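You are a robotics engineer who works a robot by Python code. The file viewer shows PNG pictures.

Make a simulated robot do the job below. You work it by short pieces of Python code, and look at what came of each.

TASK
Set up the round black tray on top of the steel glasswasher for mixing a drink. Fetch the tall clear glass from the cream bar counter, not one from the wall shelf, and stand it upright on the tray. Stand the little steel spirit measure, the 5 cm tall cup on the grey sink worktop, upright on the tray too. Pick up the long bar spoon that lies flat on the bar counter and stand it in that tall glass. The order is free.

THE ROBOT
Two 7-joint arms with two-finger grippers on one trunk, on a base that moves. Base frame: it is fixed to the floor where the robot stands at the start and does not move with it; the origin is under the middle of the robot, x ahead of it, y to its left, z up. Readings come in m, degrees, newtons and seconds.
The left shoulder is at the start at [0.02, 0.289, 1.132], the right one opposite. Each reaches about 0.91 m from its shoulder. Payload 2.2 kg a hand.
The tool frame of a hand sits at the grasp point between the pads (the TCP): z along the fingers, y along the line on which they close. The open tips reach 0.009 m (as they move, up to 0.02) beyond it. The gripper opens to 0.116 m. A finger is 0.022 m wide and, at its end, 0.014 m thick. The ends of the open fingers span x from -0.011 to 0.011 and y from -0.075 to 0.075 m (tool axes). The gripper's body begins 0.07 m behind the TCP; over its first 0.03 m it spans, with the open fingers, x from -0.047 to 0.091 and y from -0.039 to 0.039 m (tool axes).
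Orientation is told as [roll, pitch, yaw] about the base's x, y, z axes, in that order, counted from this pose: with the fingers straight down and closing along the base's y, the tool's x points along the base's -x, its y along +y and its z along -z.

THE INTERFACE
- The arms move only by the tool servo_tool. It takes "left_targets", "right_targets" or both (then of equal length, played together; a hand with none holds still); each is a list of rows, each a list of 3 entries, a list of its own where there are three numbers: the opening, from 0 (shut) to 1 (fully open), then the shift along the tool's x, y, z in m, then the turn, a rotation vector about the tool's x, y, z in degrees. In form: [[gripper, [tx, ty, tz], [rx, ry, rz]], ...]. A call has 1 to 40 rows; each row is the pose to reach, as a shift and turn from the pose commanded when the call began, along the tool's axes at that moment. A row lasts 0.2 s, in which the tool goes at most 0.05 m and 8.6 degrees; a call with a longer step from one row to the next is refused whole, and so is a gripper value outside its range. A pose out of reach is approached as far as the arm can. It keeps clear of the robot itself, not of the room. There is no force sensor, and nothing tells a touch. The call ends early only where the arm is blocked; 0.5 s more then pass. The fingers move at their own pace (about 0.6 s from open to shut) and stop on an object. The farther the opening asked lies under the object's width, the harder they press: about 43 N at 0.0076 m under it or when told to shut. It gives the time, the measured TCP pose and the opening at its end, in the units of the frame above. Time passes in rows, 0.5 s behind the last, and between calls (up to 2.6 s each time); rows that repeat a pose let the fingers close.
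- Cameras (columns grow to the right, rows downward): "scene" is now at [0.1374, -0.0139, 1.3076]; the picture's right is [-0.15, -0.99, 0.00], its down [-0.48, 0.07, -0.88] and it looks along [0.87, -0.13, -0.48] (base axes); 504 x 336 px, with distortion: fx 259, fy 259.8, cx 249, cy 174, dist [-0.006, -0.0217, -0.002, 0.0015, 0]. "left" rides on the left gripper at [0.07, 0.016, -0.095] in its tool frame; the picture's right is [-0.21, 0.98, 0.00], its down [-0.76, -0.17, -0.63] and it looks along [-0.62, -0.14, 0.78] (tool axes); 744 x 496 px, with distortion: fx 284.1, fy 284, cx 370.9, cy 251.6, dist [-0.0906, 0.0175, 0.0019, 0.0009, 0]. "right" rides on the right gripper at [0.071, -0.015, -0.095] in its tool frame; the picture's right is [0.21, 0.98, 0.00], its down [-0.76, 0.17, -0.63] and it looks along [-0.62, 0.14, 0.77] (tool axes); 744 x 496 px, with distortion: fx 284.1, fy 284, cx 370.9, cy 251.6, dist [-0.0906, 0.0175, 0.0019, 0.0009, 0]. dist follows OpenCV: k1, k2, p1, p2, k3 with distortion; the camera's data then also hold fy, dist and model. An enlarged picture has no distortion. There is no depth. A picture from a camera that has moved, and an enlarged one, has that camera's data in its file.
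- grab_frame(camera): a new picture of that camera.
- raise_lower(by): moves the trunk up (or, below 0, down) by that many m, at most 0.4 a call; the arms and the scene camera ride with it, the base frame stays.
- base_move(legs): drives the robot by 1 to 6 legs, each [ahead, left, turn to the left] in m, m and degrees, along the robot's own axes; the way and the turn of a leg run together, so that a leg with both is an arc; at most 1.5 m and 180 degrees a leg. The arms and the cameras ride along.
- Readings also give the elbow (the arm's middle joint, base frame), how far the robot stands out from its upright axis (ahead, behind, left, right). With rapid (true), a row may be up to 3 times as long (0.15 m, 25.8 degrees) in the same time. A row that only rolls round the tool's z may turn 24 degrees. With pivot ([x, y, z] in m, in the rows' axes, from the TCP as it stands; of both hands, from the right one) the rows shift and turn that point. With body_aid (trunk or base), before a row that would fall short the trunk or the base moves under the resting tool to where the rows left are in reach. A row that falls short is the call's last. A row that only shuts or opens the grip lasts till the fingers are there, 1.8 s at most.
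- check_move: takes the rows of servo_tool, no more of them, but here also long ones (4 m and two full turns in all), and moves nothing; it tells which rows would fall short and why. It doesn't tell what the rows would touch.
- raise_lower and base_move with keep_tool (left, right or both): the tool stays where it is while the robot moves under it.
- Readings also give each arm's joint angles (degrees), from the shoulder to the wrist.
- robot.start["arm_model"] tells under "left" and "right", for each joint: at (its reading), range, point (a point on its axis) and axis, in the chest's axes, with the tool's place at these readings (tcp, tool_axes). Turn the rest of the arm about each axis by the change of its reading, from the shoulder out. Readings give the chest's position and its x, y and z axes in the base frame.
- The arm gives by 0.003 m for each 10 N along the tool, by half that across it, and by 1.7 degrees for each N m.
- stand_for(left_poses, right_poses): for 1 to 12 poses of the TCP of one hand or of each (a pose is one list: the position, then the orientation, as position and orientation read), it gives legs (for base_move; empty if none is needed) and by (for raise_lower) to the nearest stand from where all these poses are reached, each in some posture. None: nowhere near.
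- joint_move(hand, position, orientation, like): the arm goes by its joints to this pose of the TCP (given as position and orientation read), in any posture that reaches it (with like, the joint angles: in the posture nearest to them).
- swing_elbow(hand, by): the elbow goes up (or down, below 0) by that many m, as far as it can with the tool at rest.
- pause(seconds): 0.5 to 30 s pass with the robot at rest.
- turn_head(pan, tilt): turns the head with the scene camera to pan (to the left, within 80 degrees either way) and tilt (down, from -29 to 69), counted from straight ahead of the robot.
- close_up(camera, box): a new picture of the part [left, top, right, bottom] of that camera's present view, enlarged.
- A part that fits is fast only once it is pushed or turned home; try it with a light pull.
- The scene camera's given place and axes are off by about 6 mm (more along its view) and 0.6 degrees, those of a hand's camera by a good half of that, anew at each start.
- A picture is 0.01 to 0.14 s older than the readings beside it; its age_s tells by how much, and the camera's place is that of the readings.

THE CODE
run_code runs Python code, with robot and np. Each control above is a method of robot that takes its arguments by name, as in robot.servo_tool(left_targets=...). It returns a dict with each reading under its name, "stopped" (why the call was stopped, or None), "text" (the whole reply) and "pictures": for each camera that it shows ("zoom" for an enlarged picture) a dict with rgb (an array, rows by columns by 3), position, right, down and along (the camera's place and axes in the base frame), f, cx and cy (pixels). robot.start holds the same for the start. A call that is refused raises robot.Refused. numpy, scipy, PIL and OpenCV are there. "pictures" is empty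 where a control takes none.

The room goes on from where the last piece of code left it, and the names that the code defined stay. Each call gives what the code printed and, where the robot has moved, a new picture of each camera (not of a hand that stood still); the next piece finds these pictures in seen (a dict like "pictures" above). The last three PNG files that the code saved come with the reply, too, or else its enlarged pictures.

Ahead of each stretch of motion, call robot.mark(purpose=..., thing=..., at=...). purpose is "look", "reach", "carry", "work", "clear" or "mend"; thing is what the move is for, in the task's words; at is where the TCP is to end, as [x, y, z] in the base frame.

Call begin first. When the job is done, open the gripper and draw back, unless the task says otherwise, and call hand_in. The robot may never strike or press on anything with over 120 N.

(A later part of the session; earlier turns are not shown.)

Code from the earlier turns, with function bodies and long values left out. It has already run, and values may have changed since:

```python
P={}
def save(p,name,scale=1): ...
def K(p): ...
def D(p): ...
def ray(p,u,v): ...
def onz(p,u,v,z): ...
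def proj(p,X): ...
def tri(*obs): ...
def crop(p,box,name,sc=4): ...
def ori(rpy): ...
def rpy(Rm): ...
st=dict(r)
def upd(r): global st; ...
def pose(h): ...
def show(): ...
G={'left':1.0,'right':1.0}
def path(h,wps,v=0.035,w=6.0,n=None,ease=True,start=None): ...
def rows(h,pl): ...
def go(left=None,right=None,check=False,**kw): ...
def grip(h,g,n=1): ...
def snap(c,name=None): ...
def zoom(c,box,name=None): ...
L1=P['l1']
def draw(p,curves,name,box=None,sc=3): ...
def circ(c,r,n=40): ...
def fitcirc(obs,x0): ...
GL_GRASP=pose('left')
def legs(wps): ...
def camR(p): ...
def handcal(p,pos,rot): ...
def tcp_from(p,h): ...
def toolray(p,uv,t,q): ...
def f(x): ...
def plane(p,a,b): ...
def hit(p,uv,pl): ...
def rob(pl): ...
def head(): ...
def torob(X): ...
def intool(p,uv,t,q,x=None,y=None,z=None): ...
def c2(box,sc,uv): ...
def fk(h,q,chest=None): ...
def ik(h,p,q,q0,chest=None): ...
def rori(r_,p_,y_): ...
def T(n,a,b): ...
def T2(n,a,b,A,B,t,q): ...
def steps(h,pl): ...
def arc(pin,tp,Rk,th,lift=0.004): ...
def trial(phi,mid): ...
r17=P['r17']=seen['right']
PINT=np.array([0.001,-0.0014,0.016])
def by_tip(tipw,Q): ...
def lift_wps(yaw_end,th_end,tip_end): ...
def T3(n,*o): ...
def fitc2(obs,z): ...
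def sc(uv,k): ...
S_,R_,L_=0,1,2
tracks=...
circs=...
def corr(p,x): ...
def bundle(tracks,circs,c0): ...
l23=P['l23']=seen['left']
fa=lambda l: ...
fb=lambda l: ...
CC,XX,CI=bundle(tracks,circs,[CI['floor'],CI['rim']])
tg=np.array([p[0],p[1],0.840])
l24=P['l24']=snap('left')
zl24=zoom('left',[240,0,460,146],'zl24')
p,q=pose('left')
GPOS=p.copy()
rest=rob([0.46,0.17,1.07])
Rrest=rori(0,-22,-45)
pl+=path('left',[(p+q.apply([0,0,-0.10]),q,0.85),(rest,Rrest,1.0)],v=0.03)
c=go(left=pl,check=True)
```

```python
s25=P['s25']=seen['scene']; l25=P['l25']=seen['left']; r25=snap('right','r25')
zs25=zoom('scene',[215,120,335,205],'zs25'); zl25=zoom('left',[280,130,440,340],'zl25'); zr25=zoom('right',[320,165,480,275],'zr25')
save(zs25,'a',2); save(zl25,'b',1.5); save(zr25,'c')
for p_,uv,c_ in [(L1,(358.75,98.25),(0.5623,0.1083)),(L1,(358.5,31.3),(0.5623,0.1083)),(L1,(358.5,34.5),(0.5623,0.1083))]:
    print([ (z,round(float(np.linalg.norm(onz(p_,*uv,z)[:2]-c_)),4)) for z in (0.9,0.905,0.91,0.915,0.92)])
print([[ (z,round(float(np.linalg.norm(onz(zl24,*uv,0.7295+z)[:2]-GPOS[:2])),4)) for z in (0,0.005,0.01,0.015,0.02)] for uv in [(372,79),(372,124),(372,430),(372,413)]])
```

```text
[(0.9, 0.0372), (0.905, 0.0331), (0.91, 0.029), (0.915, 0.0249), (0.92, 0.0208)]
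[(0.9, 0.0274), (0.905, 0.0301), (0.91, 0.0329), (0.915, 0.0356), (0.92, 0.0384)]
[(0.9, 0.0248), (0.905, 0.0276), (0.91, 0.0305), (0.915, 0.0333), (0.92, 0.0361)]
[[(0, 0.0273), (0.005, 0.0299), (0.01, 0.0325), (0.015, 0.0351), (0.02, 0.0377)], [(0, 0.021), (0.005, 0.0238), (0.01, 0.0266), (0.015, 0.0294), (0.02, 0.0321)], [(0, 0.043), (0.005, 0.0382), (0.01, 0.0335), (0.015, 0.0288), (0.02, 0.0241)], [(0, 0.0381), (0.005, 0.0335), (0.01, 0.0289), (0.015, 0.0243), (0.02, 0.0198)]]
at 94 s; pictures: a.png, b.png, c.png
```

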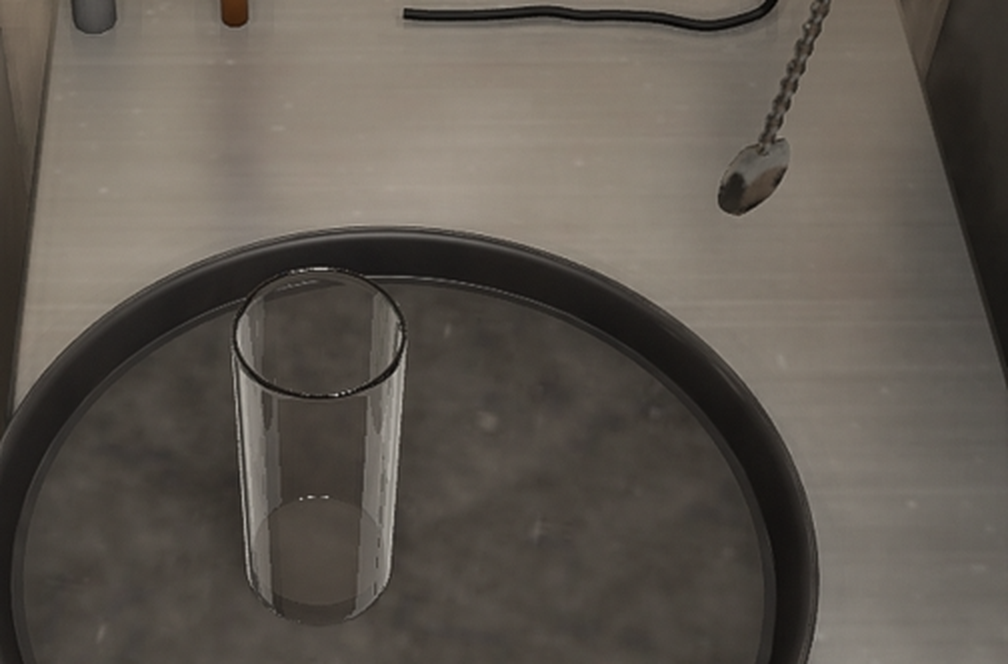

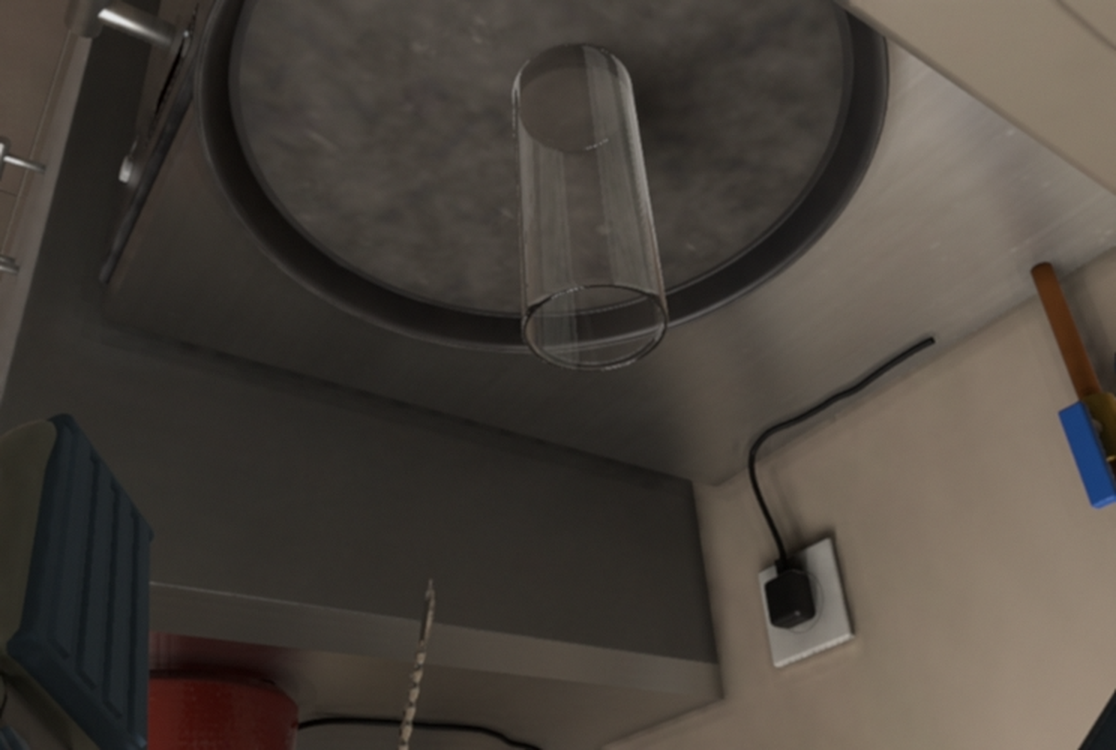

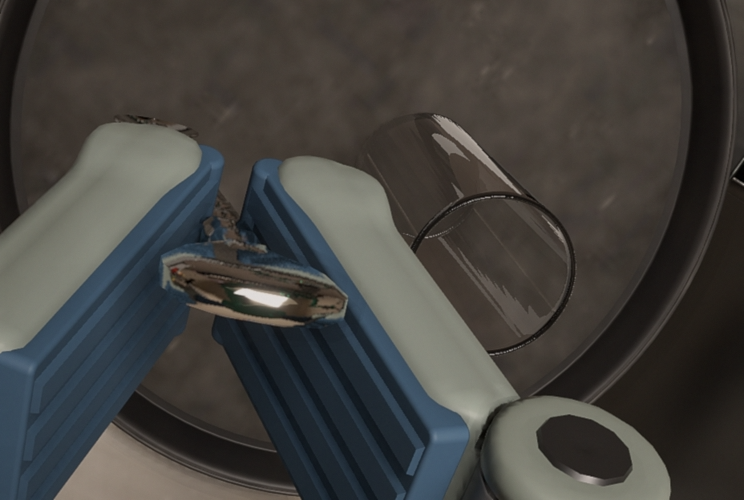

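```python
cs=lambda p:corr(p,CC[0]); cr=lambda p:corr(p,CC[1]); cl=lambda p:corr(p,CC[2])
ms=(cs(zs25),[sc(a,2) for a in [(233,335),(407,335),(320,267),(320,398),(258,288),(381,380)]]); ml=(cl(zl25),[sc(a,1.5) for a in [(522,333),(668,320),(598,284),(595,370)]]); mr=(cr(zr25),[(500,192),(576,262),(415,245),(500,353),(553,320)])
for z in (0.875,0.88,0.885): print(z,[fitc2([m],z)[0] for m in (ms,ml,mr)])
tipw,e=tri((cs(zs25),*sc((729,214),2)),(cl(zl25),*sc((430,579),1.5)),(cr(zr25),156,128)); print(tipw,e)
t25,q25=tcp_from(r25,'right'); SPT=q25.inv().apply(tipw-t25); print(t25,SPT,np.linalg.norm(SPT-PINT))
M=np.array([-1.3035,-1.5075]); 
for yawr in (-15,0):
    Q=rori(0,14,yawr); d=Q.apply(SPT-PINT); d/=np.linalg.norm(d); print(yawr,d,np.degrees(np.arccos(-d[2])))
    hz=d[:2]/np.linalg.norm(d[:2])
    a=by_tip(np.r_[M+0.004*hz,0.905],Q); b=by_tip(np.r_[M+0.011*hz,0.745],Q); print(torob(a[0]),torob(b[0]))
    go(right=path('right',[(*a,0),(*b,0)]),check=True)
```

```text
0.875 [array([-1.303 , -1.5061,  0.0317]), array([-1.3043, -1.5055,  0.0318]), array([-1.3027, -1.5082,  0.0315])]
0.88 [array([-1.2986, -1.5062,  0.0314]), array([-1.3   , -1.5111,  0.0312]), array([-1.3018, -1.5062,  0.0312])]
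0.885 [array([-1.2941, -1.5064,  0.0311]), array([-1.2958, -1.5166,  0.0305]), array([-1.3008, -1.5042,  0.0308])]
[-1.2944 -1.3678  0.9407] [0.0015465847809093126, 0.0019235026865900046, 0.0021887906644636685]
[-1.2608 -1.3562  1.1972] [-0.1012  0.0014  0.2384] 0.2447705200825399
-15 [-0.1825  0.0335 -0.9826] 10.69230220083855
[ 0.5726 -0.0233  1.1608] [ 0.5794 -0.0247  1.0008]
every row is in reach
0 [-0.1849 -0.0149 -0.9826] 10.69230220083855
[ 0.5716 -0.0328  1.1608] [ 0.5786 -0.0324  1.0008]
every row is in reach
at 94 s; pictures: scene
```

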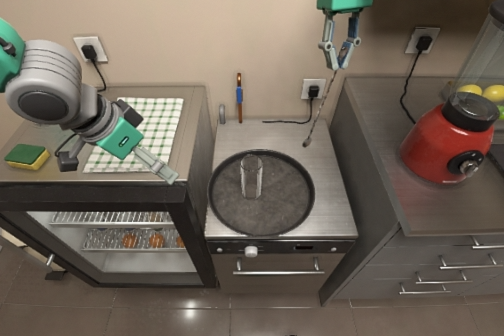

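```python
M=np.array([-1.303,-1.5065]); Q=rori(0,14,-15); d=Q.apply(SPT-PINT); d/=np.linalg.norm(d); hz=d[:2]/np.linalg.norm(d[:2])
a=by_tip(np.r_[M+0.003*hz,0.897],Q); b=by_tip(np.r_[M+0.011*hz,0.744],Q)
mid=by_tip(np.r_[M+[0,0.04],0.925],rori(0,14,-8))
robot.mark(purpose='carry',thing='long bar spoon',at=b[0].tolist())
go(right=path('right',[(*mid,0),(*a,0)],v=0.025,w=4.5)); print(a[0]); show()
zs26=zoom('scene',[215,120,300,177],'zs26'); zl26=zoom('left',[310,190,440,300],'zl26'); zr26=zoom('right',[290,140,440,240],'zr26')
save(zs26,'a',1.5); save(zl26,'b'); save(zr26,'c')
```

```text
[-1.2663 -1.5144  1.1528]
time_s 96.8
left_position [-1.1495, -1.7046, 1.0673]
left_orientation [-0.3, -21.9, 136.0]
left_finger_gap 0.1143
left_joint angles [138.7, 20.5, 26.7, 124.2, -79.2, -18.0, 34.4]
left_elbow [-0.9585, -1.9361, 1.5158]
right_position [-1.2681, -1.5137, 1.152]
right_orientation [0.0, 13.8, 166.3]
right_finger_gap 0.0029
right_joint angles [107.9, 2.6, 69.1, 56.1, -51.7, -90.2, 63.1]
right_elbow [-1.0703, -1.2576, 1.3777]
robot x, y, heading [-0.6949, -1.5275, -178.9]
stands out [0.681, 0.304, 0.479, 0.356]
chest position [-0.7011, -1.5303, 1.2759]
trunk travel left (down, up) [-0.419, 0.071]
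head pan, tilt [-3.0, 50.1]
at 97 s; pictures: scene, right, a.png, b.png, c.png
```

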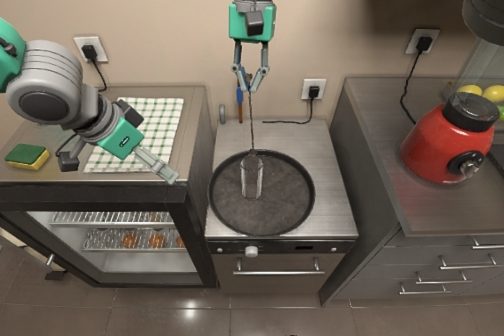

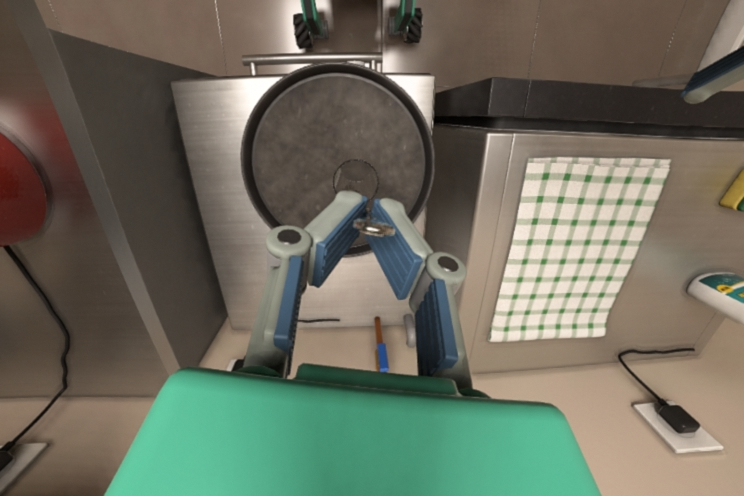

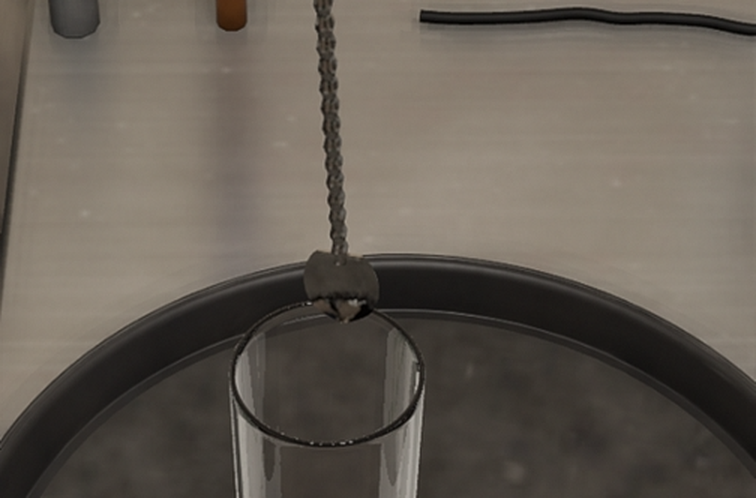

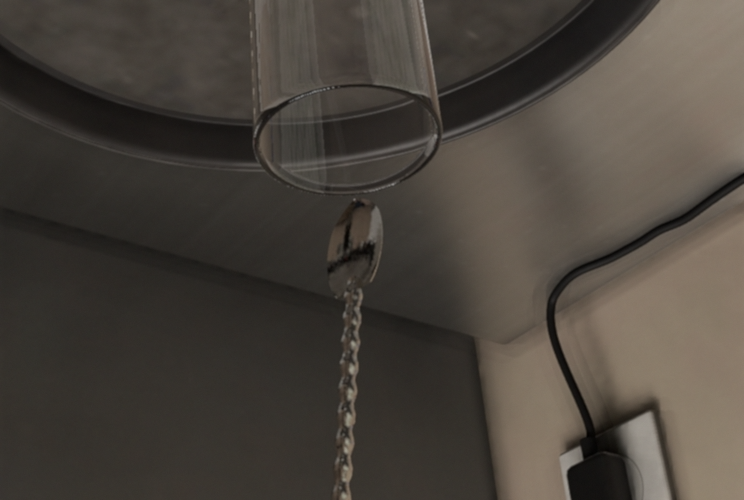

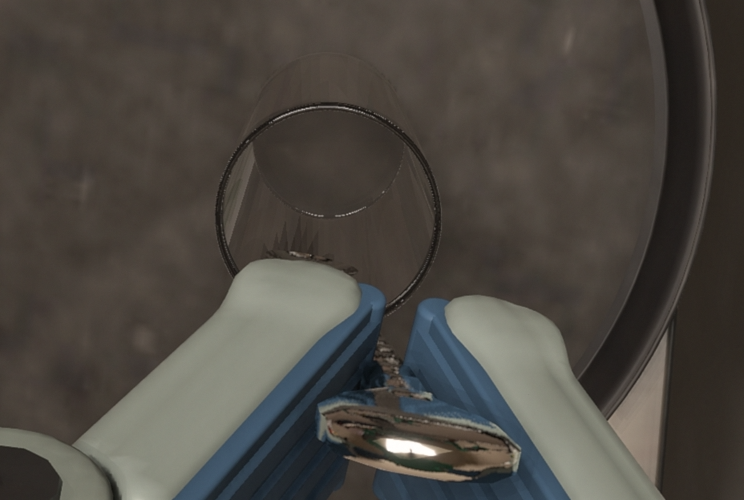

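```python
ms=(cs(zs26),[sc(a,1.5) for a in [(230,378),(426,378),(328,447),(258,325),(400,420),(395,325)]]); ml=(cl(zl26),[(252,145),(443,130),(350,85),(345,195)])
x,e=fitcirc([ms,ml],[-1.303,-1.506,0.876,0.0317]); print('mouth',x,e)
tw,e=tri((cs(zs26),*sc((346,321),1.5)),(cl(zl26),360,199)); print('tip',tw,e,tw-x[:3])
nk,e=tri((cs(zs26),*sc((340,256),1.5)),(cl(zl26),353,290)); print('neck',nk,e,nk-x[:3])
print(fitc2([ms],0.876),fitc2([ml],0.876))
```

```text
mouth [-1.3026 -1.5065  0.876   0.0315] 0.0017495685020770396
tip [-1.3108 -1.5004  0.8918] [0.0009815699724587722, 0.0009815699724589283] [-0.0082  0.0062  0.0158]
neck [-1.3022 -1.5031  0.9304] [0.0010302267754785923, 0.0010302267754786426] [0.0004 0.0035 0.0544]
(array([-1.3014, -1.5067,  0.0312]), np.float64(0.0008593714868097638)) (array([-1.304 , -1.5066,  0.0318]), np.float64(0.00042798210967275735))
at 97 s; pictures: none, as the robot has not moved
```

```python
p,q=pose('right'); tg=p+[-0.002,-0.004,-0.148]
robot.mark(purpose='carry',thing='long bar spoon',at=tg.tolist())
pl=path('right',[(p+[0.001,-0.004,-0.02],q,0),(p+[-0.001,-0.004,-0.125],q,0)],v=0.022,ease=False,n=7)
pl+=[(p+[-0.0015,-0.004,-0.137],q,0),(p+[-0.002,-0.004,-0.144],q,0),(tg,q,0)]
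go(right=pl); print(tg,st['right_position'],st['right_finger_gap'])
zs27=zoom('scene',[210,140,300,205],'zs27'); zl27=zoom('left',[300,130,450,260],'zl27')
save(zs27,'a',1.5); save(zl27,'b')
```

```text
[-1.2701 -1.5177  1.004 ] [-1.2688, -1.518, 1.0052] 0.0029
at 99 s; pictures: scene, right, a.png, b.png
```

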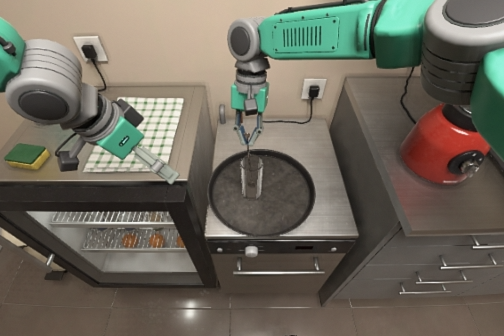

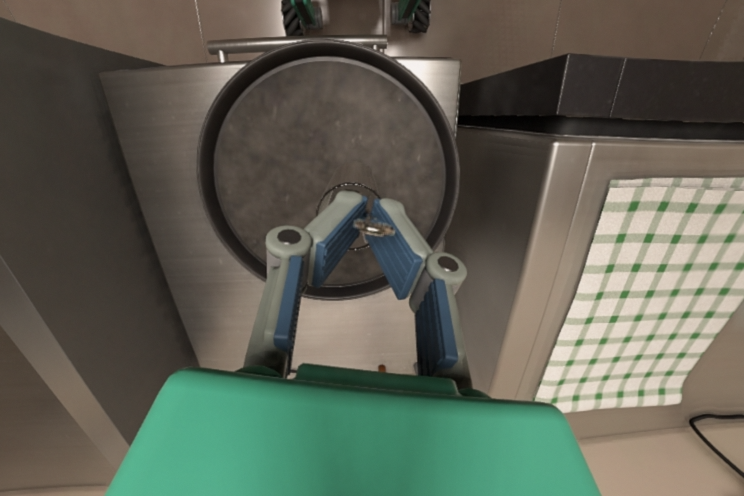

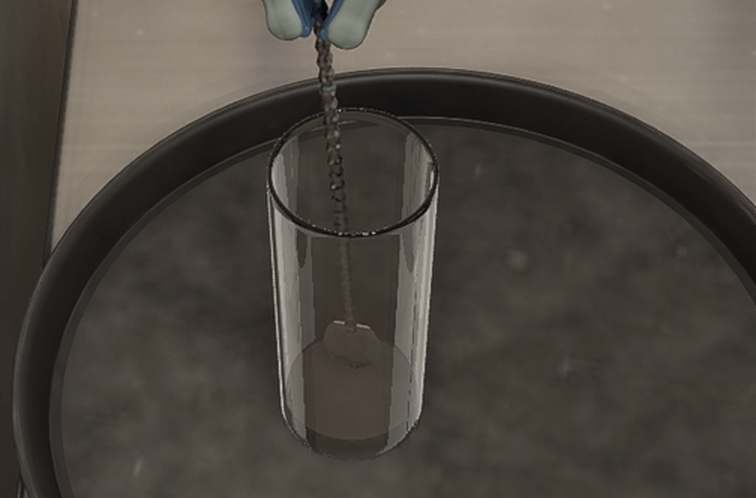

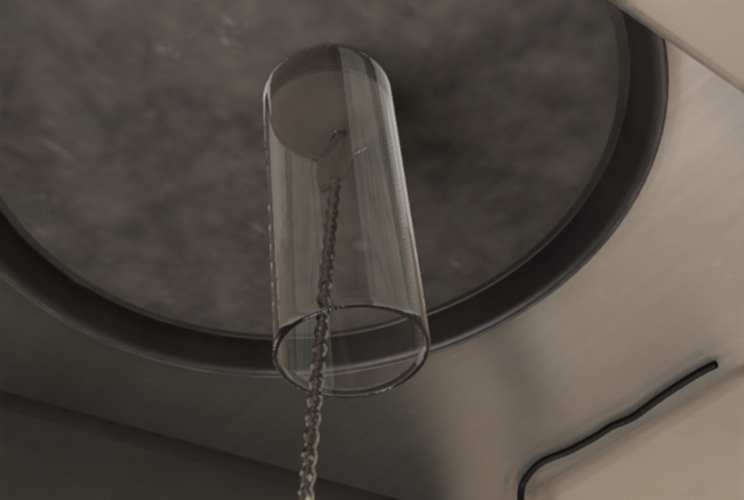

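```python
tw,e=tri((cs(zs27),*sc((357,368),1.5)),(cl(zl27),342,129)); print('tip',tw,e)
fs=(cs(zs27),[sc(a,1.5) for a in [(350,441),(286,385),(412,390),(310,345),(395,347)]]); fl=(cl(zl27),[(330,68),(271,115),(318,163),(365,149),(388,105)])
print(fitcirc([fs,fl],[-1.303,-1.506,0.74,0.027]))
```

```text
tip [-1.313  -1.5034  0.7389] [0.001133485153355682, 0.001133485153355253]
(array([-1.3032, -1.5068,  0.7403,  0.0276]), np.float64(0.002097260386925953))
at 99 s; pictures: none, as the robot has not moved
```

```python
p,q=pose('right'); rr_=rob([0.47,-0.20,1.17]); Rr_=rori(0,-10,0)
pl=[(p,q,g) for g in (0.08,0.18,0.3,0.42,0.5,0.5,0.5)]
G['right']=0.5
pl+=path('right',[(p+[0,0,0.075],q,0.5),(rr_,Rr_,0.7)],v=0.03); steps('right',pl)
c=go(right=pl,check=True)
if 'every row' in c['text']:
    robot.mark(purpose='clear',thing='long bar spoon',at=rr_.tolist())
    go(right=pl); show()
    zs28=zoom('scene',[195,115,325,240],'zs28'); zl28=zoom('left',[280,130,450,340],'zl28')
```

```text
20 rows, max 0.0382 3.37
every row is in reach
time_s 105.3
left_position [-1.1495, -1.7035, 1.0677]
left_orientation [-0.3, -21.8, 135.9]
left_finger_gap 0.1143
left_joint angles [138.6, 20.6, 26.7, 124.1, -79.0, -18.1, 34.1]
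left_elbow [-0.958, -1.9354, 1.5166]
right_position [-1.1727, -1.3363, 1.1709]
right_orientation [0.1, -9.7, -178.8]
right_finger_gap 0.0794
right_joint angles [126.2, 38.1, 62.7, 114.1, -74.9, -72.8, 68.8]
right_elbow [-0.9795, -1.0426, 1.4418]
robot x, y, heading [-0.6949, -1.5276, -178.9]
stands out [0.52, 0.304, 0.478, 0.569]
chest position [-0.7019, -1.5283, 1.2741]
trunk travel left (down, up) [-0.419, 0.071]
head pan, tilt [-3.0, 50.1]
at 105 s; pictures: scene, right, 151_zoom.png, 152_zoom.png
```

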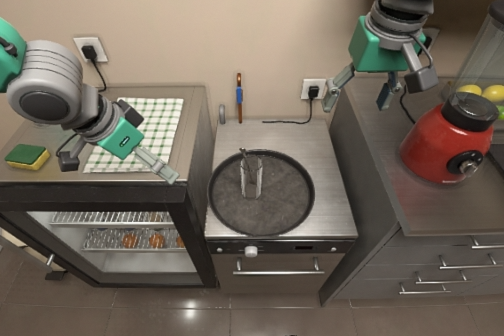

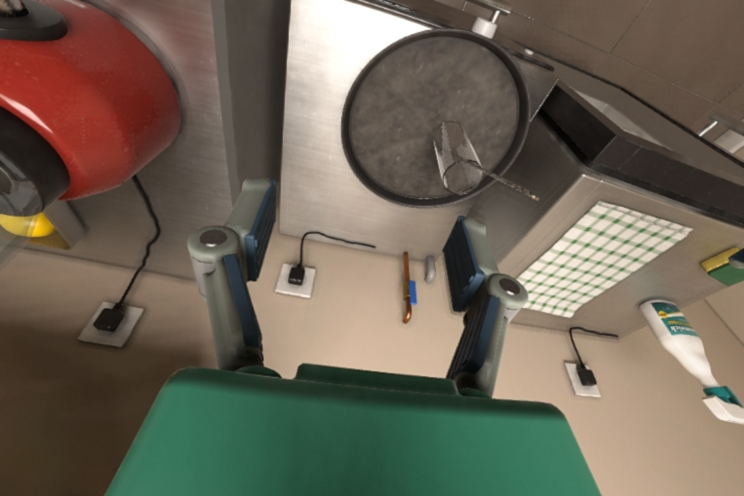

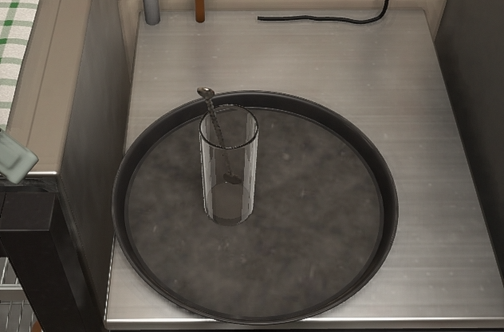

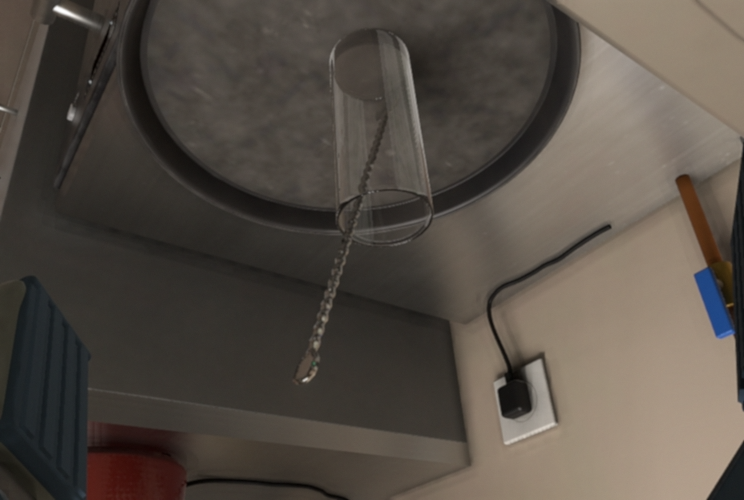

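```python
P['s28']=seen['scene']; P['r28']=seen['right']
robot.mark(purpose='look',thing='steel spirit measure',at=list(st['right_position']))
upd(robot.turn_head(pan=-62,tilt=24))
s29=snap('scene','s29'); save(s29,'a',2)
```

```text
at 107 s; pictures: scene, a.png
```

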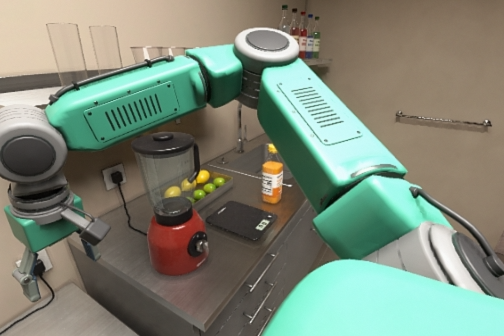

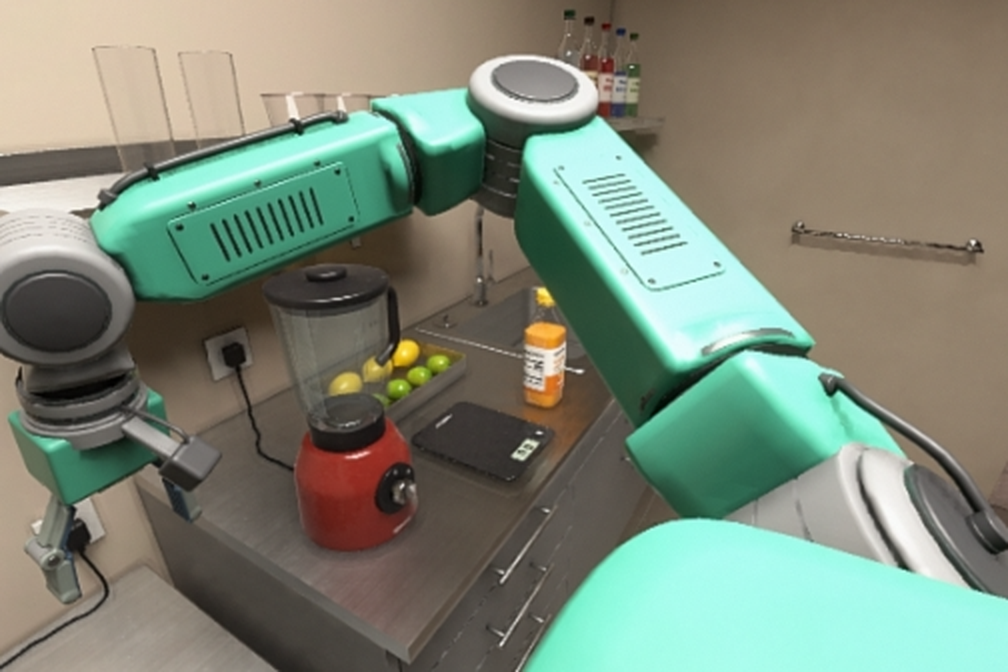

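```python
lg=legs([(-0.49,-1.22,178),(-0.47,0.0,172)]); print(lg)
robot.mark(purpose='reach',thing='steel spirit measure',at=[-0.92,0.26,1.17])
upd(robot.turn_head(pan=-12,tilt=28))
upd(robot.base_move(legs=lg)); show()
s30=snap('scene','s30'); save(s30,'a',2)
```

```text
[[-0.20250330509055578, -0.309137485590355, -3.1000000000000227], [0.08644560603238177, -1.2176569495418241, -6.0]]
time_s 116.9
left_position [-0.9543, -0.1128, 1.0676]
left_orientation [-0.4, -21.9, 128.7]
left_finger_gap 0.1143
left_joint angles [138.6, 20.8, 26.6, 124.1, -79.0, -18.0, 34.0]
left_elbow [-0.7934, -0.3695, 1.5177]
right_position [-0.9311, 0.2531, 1.1713]
right_orientation [0.0, -10.0, 173.9]
right_finger_gap 0.0794
right_joint angles [126.3, 38.0, 62.7, 114.4, -75.2, -72.6, 69.2]
right_elbow [-0.7023, 0.5214, 1.4438]
robot x, y, heading [-0.4843, 0.0045, 174.2]
stands out [0.52, 0.295, 0.479, 0.569]
chest position [-0.4881, 0.0049, 1.2742]
trunk travel left (down, up) [-0.419, 0.071]
head pan, tilt [-12.0, 27.9]
at 117 s; pictures: scene, right, left, a.png
```

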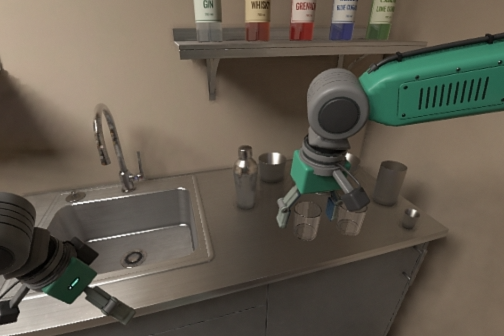

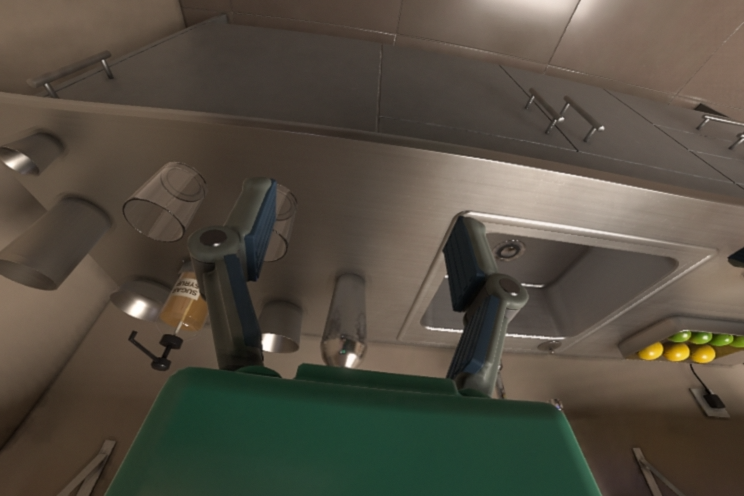

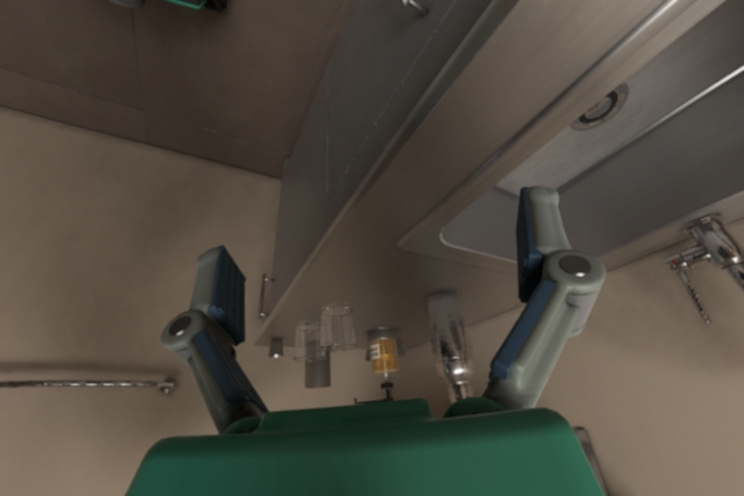

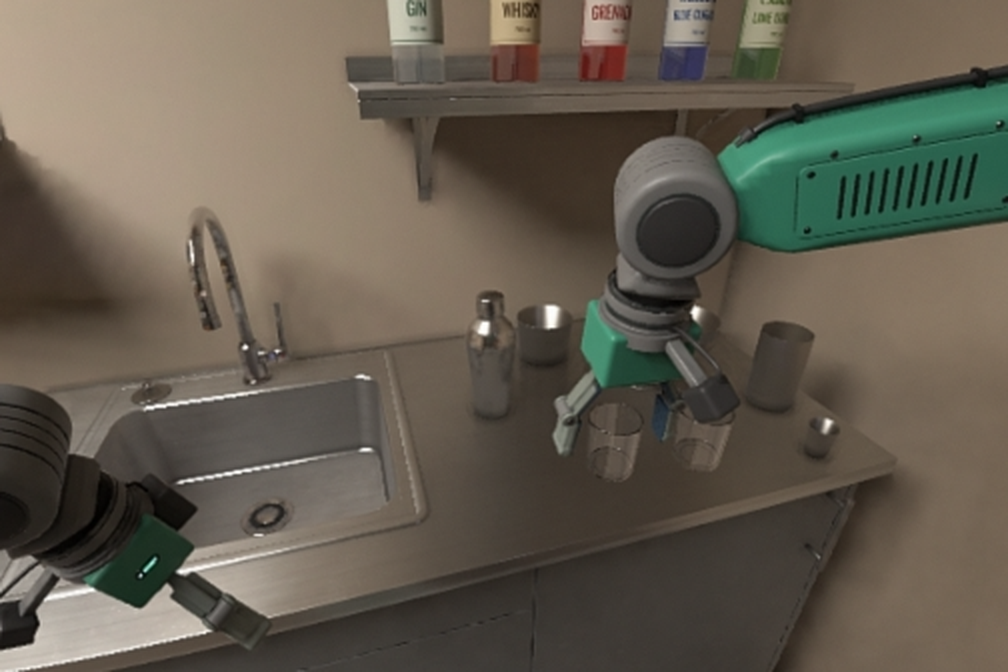

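```python
r30=P['r30']=seen['right']; l30=P['l30']=seen['left']
zs30=zoom('scene',[360,150,460,250],'zs30'); zr30=zoom('right',[0,105,135,235],'zr30'); zl30=zoom('left',[235,305,359,395],'zl30')
save(zs30,'a',2); save(zr30,'b'); save(zl30,'c')
```

```text
at 117 s; pictures: a.png, b.png, c.png
```

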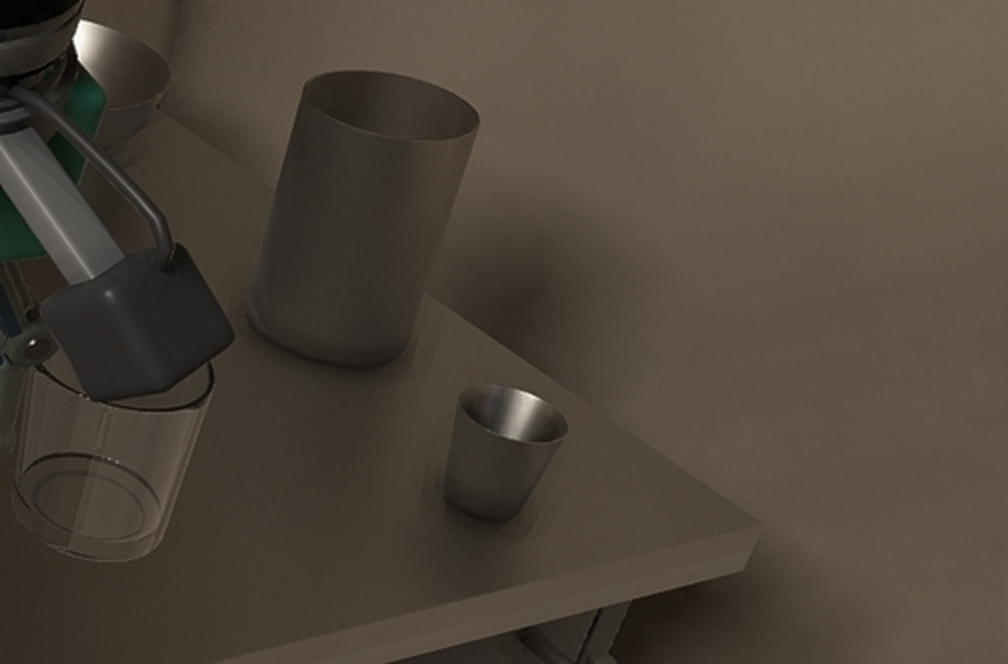

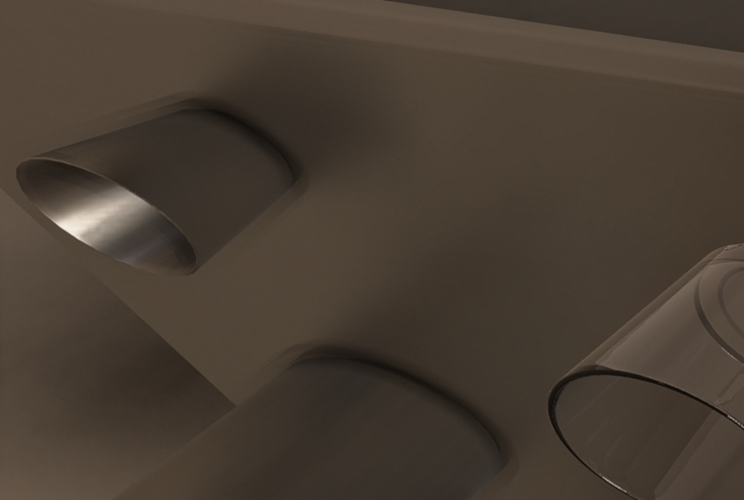

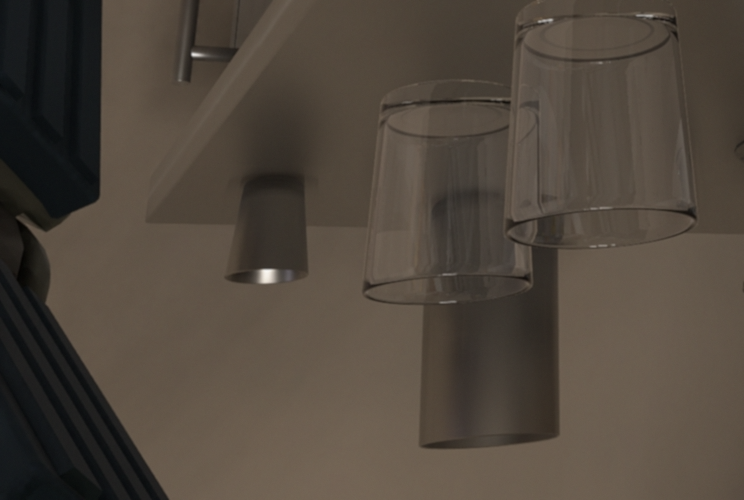

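```python
A,B,C=cs(zs30),cr(zr30),cl(zl30)
mt=T3('cup rim',(A,*sc((513,414),2)),(B,107,215),(C,266,276)); mb=T3('cup base',(A,*sc((482,499),2)),(B,245,150),(C,273,181))
T3('tin rim',(A,*sc((391,105),2)),(C,489,440)); T3('corner',(A,*sc((763,524),2)),(C,146,221))
print('rim',fitc2([(A,[sc(a,2) for a in [(458,400),(568,428),(500,385),(530,443)]])],mt[2]),fitc2([(B,[(16,170),(197,262),(120,183),(95,250)])],mt[2]))
print('base',fitc2([(A,[sc(a,2) for a in [(444,490),(470,516),(500,522),(520,510)]])],0.9),fitc2([(B,[(190,108),(230,113),(270,140),(296,178)])],0.9))
print('tumblers',onz(cs(s30),306,230,0.9),onz(cs(s30),349,226,0.9),'tin',onz(cs(s30),385,198,0.9), 'steel cup',onz(cs(s30),271,176,0.9))
T3('rail',(cl(l30),168,386),(cs(s29),486,123)) if 0 else None
for p_,uv in [(cs(s29),(398,114)),(cs(s29),(488,123)),(cl(l30),(168,386)),(cr(r17),(482,220)),(cr(r17),(547,233))]:
    o,d=ray(p_,*uv); print('rail',o+d*(0.9-o[1])/d[1])
print('wall foot',onz(cl(l30),0,105,0),onz(cl(l30),280,178,0),'edge',onz(cr(r30),380,132,0.9))
```

```text
cup rim [-1.0642  0.7187  0.9642] [0.0002 0.0011 0.0009]
cup base [-1.0649  0.7187  0.9114] [0.0014 0.0016 0.0003]
tin rim [-1.2093  0.7577  1.0521] [0.0003 0.0003]
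corner [-1.0094  0.834   0.9111] [0.0002 0.0002]
rim (array([-1.0652,  0.7192,  0.0229]), np.float64(0.00011851485868136918)) (array([-1.0645,  0.7183,  0.0228]), np.float64(0.0005593393883976568))
base (array([-1.0744,  0.7342,  0.0167]), np.float64(0.00030735147962789033)) (array([-1.0717,  0.7329,  0.0167]), np.float64(0.0005392238049348672))
tumblers [-1.1624  0.4093  0.9   ] [-1.1357  0.5526  0.9   ] tin [-1.2301  0.7859  0.9   ] steel cup [-1.5266  0.4371  0.9   ]
rail [-0.7681  0.9     1.0386]
rail [-0.1957  0.9     1.0411]
rail [-0.7707  0.9     1.0322]
rail [-0.1456  0.9     1.022 ]
rail [-0.7062  0.9     1.021 ]
wall foot [0.0771 0.9515 0.    ] [-1.0596  0.9787  0.    ] edge [-1.0137  0.241   0.9   ]
at 117 s; pictures: none, as the robot has not moved
```

```python
MG=np.array([-1.0647,0.7187,0.947]); Rm=ori([0,-30,148]); az=Rm.apply([0,0,1]); pre=MG-0.075*az
pl=path('right',[(np.array([-0.985,0.56,1.12]),ori([0,-22,156]),0.7),(pre,Rm,0.7)],v=0.04); steps('right',pl)
c=go(right=pl+[(MG,Rm,0.7),(MG+[0,0,0.1],Rm,0.3)],check=True)
if 'every row' in c['text']:
    robot.mark(purpose='reach',thing='steel spirit measure',at=MG.tolist())
    go(right=pl); print(pre); show()
    zr31=zoom('right',[270,60,480,250],'zr31')
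```

```text
15 rows, max 0.0402 2.57
every row is in reach
[-1.0329  0.6988  1.012 ]
time_s 120.5
left_position [-0.9538, -0.11, 1.0665]
left_orientation [-0.3, -21.8, 128.7]
left_finger_gap 0.1143
left_joint angles [138.7, 21.1, 26.8, 124.2, -78.7, -18.3, 33.5]
left_elbow [-0.7946, -0.3689, 1.5171]
right_position [-1.0319, 0.6998, 1.008]
right_orientation [0.3, -30.0, 147.6]
right_finger_gap 0.0794
right_joint angles [109.3, 61.7, 46.1, 76.3, -97.5, -43.5, 48.0]
right_elbow [-0.6276, 0.6235, 1.3157]
robot x, y, heading [-0.4843, 0.0047, 174.2]
stands out [0.66, 0.295, 0.478, 0.689]
chest position [-0.4866, 0.0081, 1.2729]
trunk travel left (down, up) [-0.419, 0.071]
head pan, tilt [-12.0, 27.9]
at 121 s; pictures: scene, right, 166_zoom.png
```

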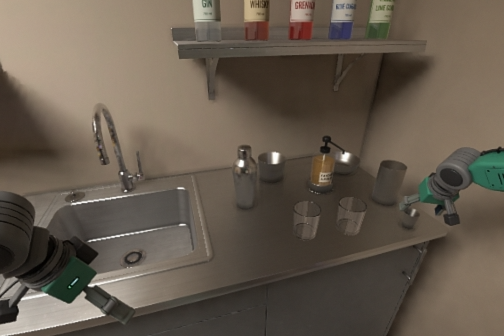

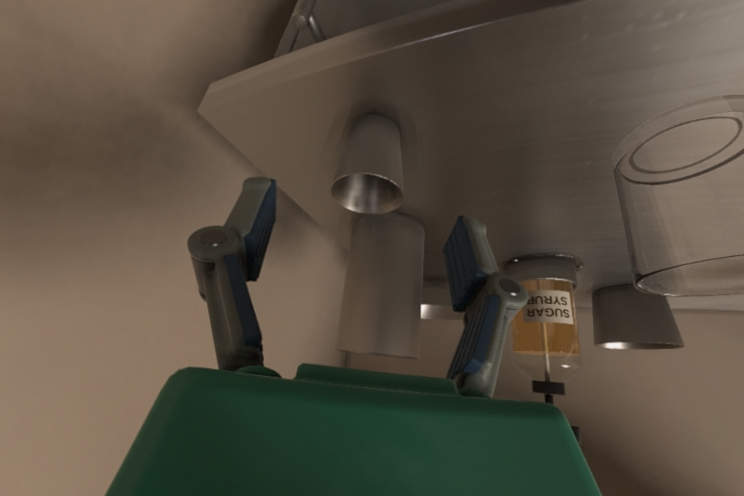

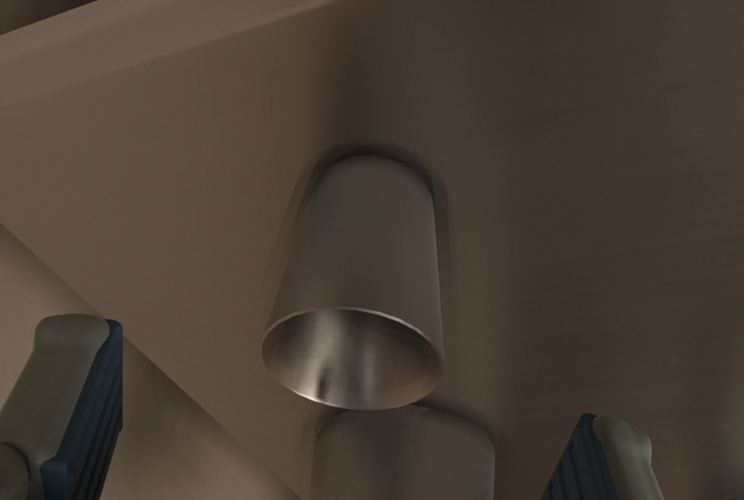

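```python
r31=P['r31']=seen['right']; t31,q31=tcp_from(r31,'right'); print(t31,rpy(q31))
o1=(cr(zr31),[(262,350),(444,368),(340,307),(365,410),(410,324),(300,393)]); o2=(B,[(16,170),(197,262),(120,183),(95,250)])
x,e=fitcirc([o1,o2],[-1.065,0.719,0.964,0.0228]); print(x,e)
print(fitc2([o1],0.964)); print([ (z,fitc2([(cr(zr31),[(312,195),(335,163),(372,154),(410,166),(434,197)])],z)[0]) for z in (0.908,0.912,0.916)])
tgt=np.r_[x[:2],x[2]-0.017]; print(q31.inv().apply(tgt-t31))
```

```text
[-1.0306  0.701   1.0093] [  0.1722 -29.9141 147.5507]
[-1.0637  0.7183  0.9637  0.0227] 0.0020848208685179323
(array([-1.0625,  0.7177,  0.0225]), np.float64(0.000363021296665246))
[(0.908, array([-1.0676,  0.7203,  0.0174])), (0.912, array([-1.0638,  0.7184,  0.0169])), (0.916, array([-1.0601,  0.7166,  0.0165]))]
[-0.001   0.003   0.0728]
at 121 s; pictures: none, as the robot has not moved
```

```python
p,q=pose('right'); tg=p+q.apply([-0.001,0.003,0.0728])
robot.mark(purpose='reach',thing='steel spirit measure',at=tg.tolist())
go(right=path('right',[(tg,Rm,0.58)],v=0.02)); grip('right',0.30,2); print(tg); show()
zr32=zoom('right',[260,110,480,300],'zr32'); zs32=zoom('scene',[380,185,455,235],'zs32')
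```

```text
[-1.0652  0.7169  0.9455]
time_s 124.8
left_position [-0.9538, -0.1104, 1.0665]
left_orientation [-0.3, -21.8, 128.7]
left_finger_gap 0.1143
left_joint angles [138.8, 21.1, 26.7, 124.2, -78.8, -18.3, 33.6]
left_elbow [-0.7923, -0.3698, 1.5142]
right_position [-1.066, 0.7192, 0.9493]
right_orientation [-0.4, -29.8, 148.4]
right_finger_gap 0.036
right_joint angles [96.3, 53.3, 49.3, 59.7, -88.0, -36.3, 39.1]
right_elbow [-0.6744, 0.5969, 1.2817]
robot x, y, heading [-0.4843, 0.0047, 174.2]
stands out [0.687, 0.295, 0.478, 0.686]
chest position [-0.4868, 0.0079, 1.273]
trunk travel left (down, up) [-0.419, 0.071]
head pan, tilt [-12.0, 28.0]
at 125 s; pictures: scene, right, 170_zoom.png, 171_zoom.png
```

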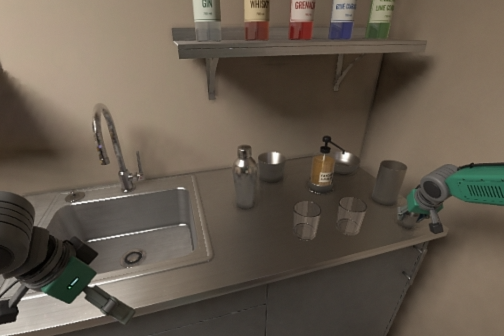

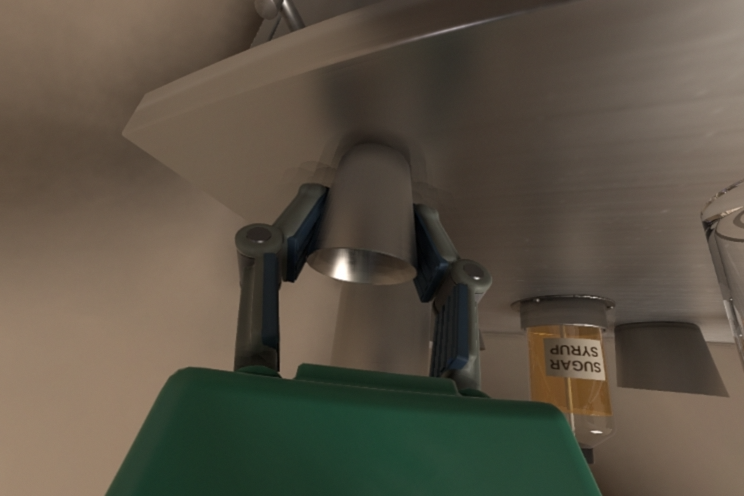

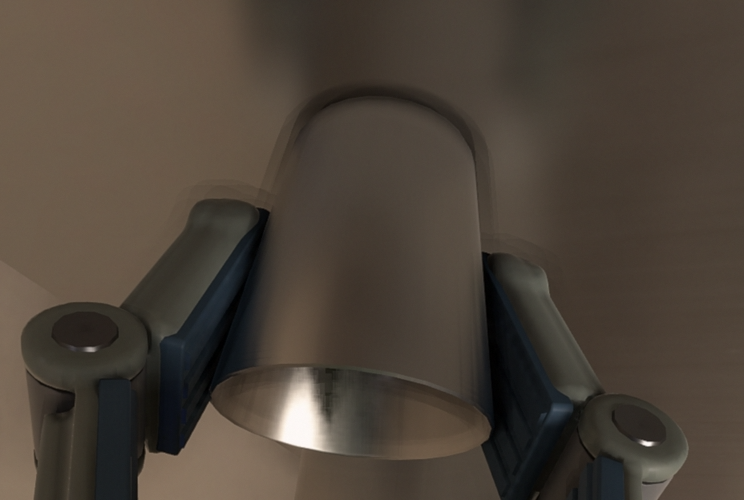

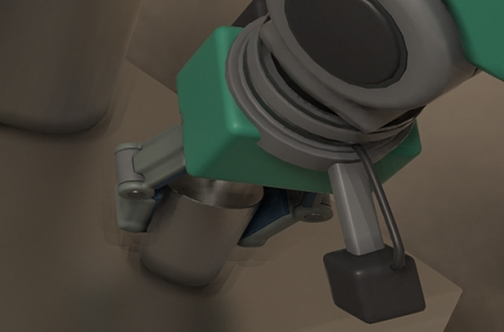

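```python
r32=P['r32']=seen['right']; t32,q32=tcp_from(r32,'right'); print(t32)
p,q=pose('right'); car=rob([0.49,-0.24,1.10]); Rc=rori(0,-30,0)
pl=[(p,q,0.26),(p,q,0.26)]; G['right']=0.26
pl+=path('right',[(p+[0.005,-0.003,0.06],q,0.26),(np.array([-0.99,0.56,1.09]),ori([0,-30,157]),0.26),(car,Rc,0.26)],v=0.033); steps('right',pl)
c=go(right=pl,check=True)
if 'every row' in c['text']:
    robot.mark(purpose='carry',thing='steel spirit measure',at=car.tolist())
    go(right=pl); show(); zr33=zoom('right',[260,110,480,300],'zr33')
```

```text
[-1.0663  0.7199  0.948 ]
20 rows, max 0.0391 2.04
every row is in reach
time_s 130.0
left_position [-0.9542, -0.1116, 1.0677]
left_orientation [-0.3, -21.8, 128.7]
left_finger_gap 0.1143
left_joint angles [138.5, 20.8, 26.8, 124.1, -79.2, -18.2, 34.2]
left_elbow [-0.7957, -0.37, 1.5175]
right_position [-0.9469, 0.293, 1.0983]
right_orientation [0.4, -30.1, 174.2]
right_finger_gap 0.0355
right_joint angles [120.4, 45.4, 55.2, 127.5, -112.9, -62.6, 87.4]
right_elbow [-0.6862, 0.5612, 1.3999]
robot x, y, heading [-0.4843, 0.0048, 174.2]
stands out [0.52, 0.295, 0.478, 0.61]
chest position [-0.4876, 0.0054, 1.274]
trunk travel left (down, up) [-0.419, 0.071]
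head pan, tilt [-12.0, 27.9]
at 130 s; pictures: scene, right, 175_zoom.png
```

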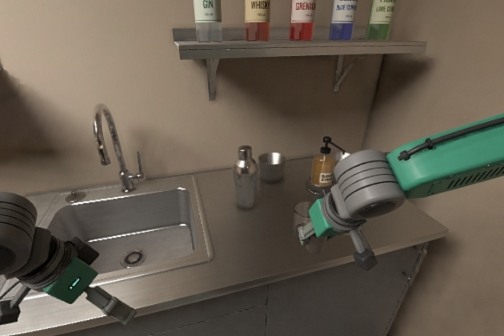

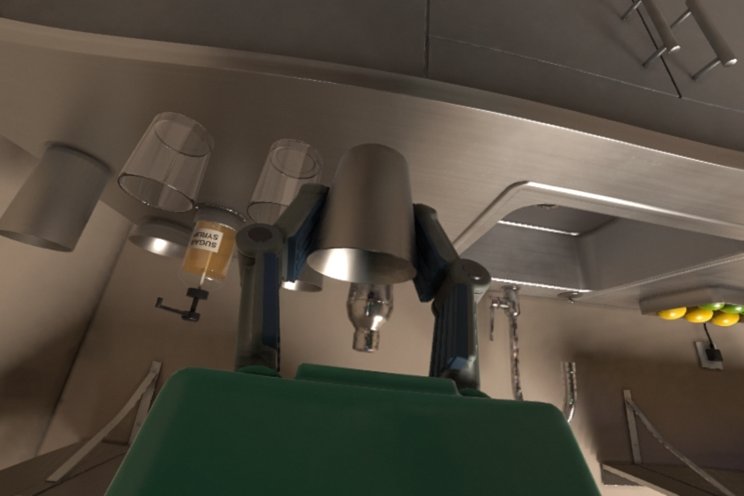

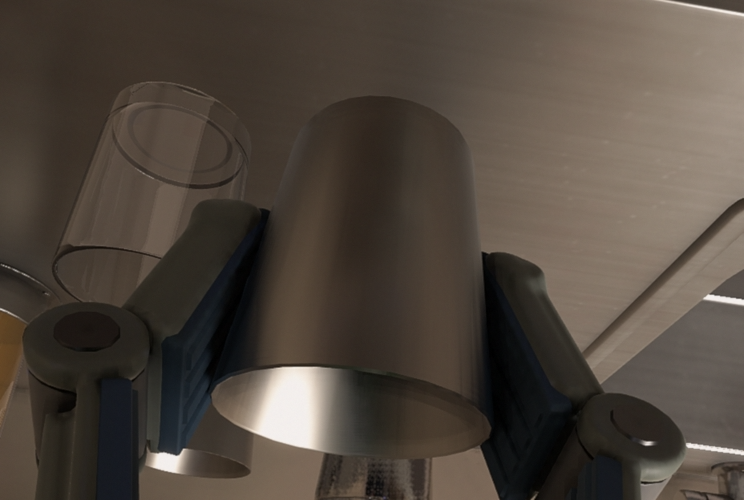

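```python
lg=legs([(-0.47,-1.25,180),(-0.67,-1.56,180)]); print(lg)
MT=np.array([-1.280,-1.395,0.727+0.036])
robot.mark(purpose='carry',thing='steel spirit measure',at=MT.tolist())
upd(robot.base_move(legs=lg)); upd(robot.turn_head(pan=-8,tilt=48)); show()
```

```text
[[-0.0777989217290072, 1.253004499768821, 5.800000000000011], [0.20000000000000004, 0.31000000000000005, 0.0]]
time_s 140.0
left_position [-1.1348, -1.7163, 1.0677]
left_orientation [-0.2, -21.8, 135.2]
left_finger_gap 0.1143
left_joint angles [138.5, 20.8, 26.8, 124.1, -79.2, -18.2, 34.2]
left_elbow [-0.9461, -1.9539, 1.5158]
right_position [-1.1728, -1.3162, 1.0969]
right_orientation [0.3, -30.2, -179.4]
right_finger_gap 0.0355
right_joint angles [120.4, 45.4, 55.2, 127.5, -112.9, -62.6, 87.4]
right_elbow [-0.9493, -1.0209, 1.3986]
robot x, y, heading [-0.6804, -1.5474, -179.6]
stands out [0.52, 0.31, 0.478, 0.61]
chest position [-0.6834, -1.5482, 1.2737]
trunk travel left (down, up) [-0.419, 0.071]
head pan, tilt [-7.9, 47.9]
at 140 s; pictures: scene, right, left
```

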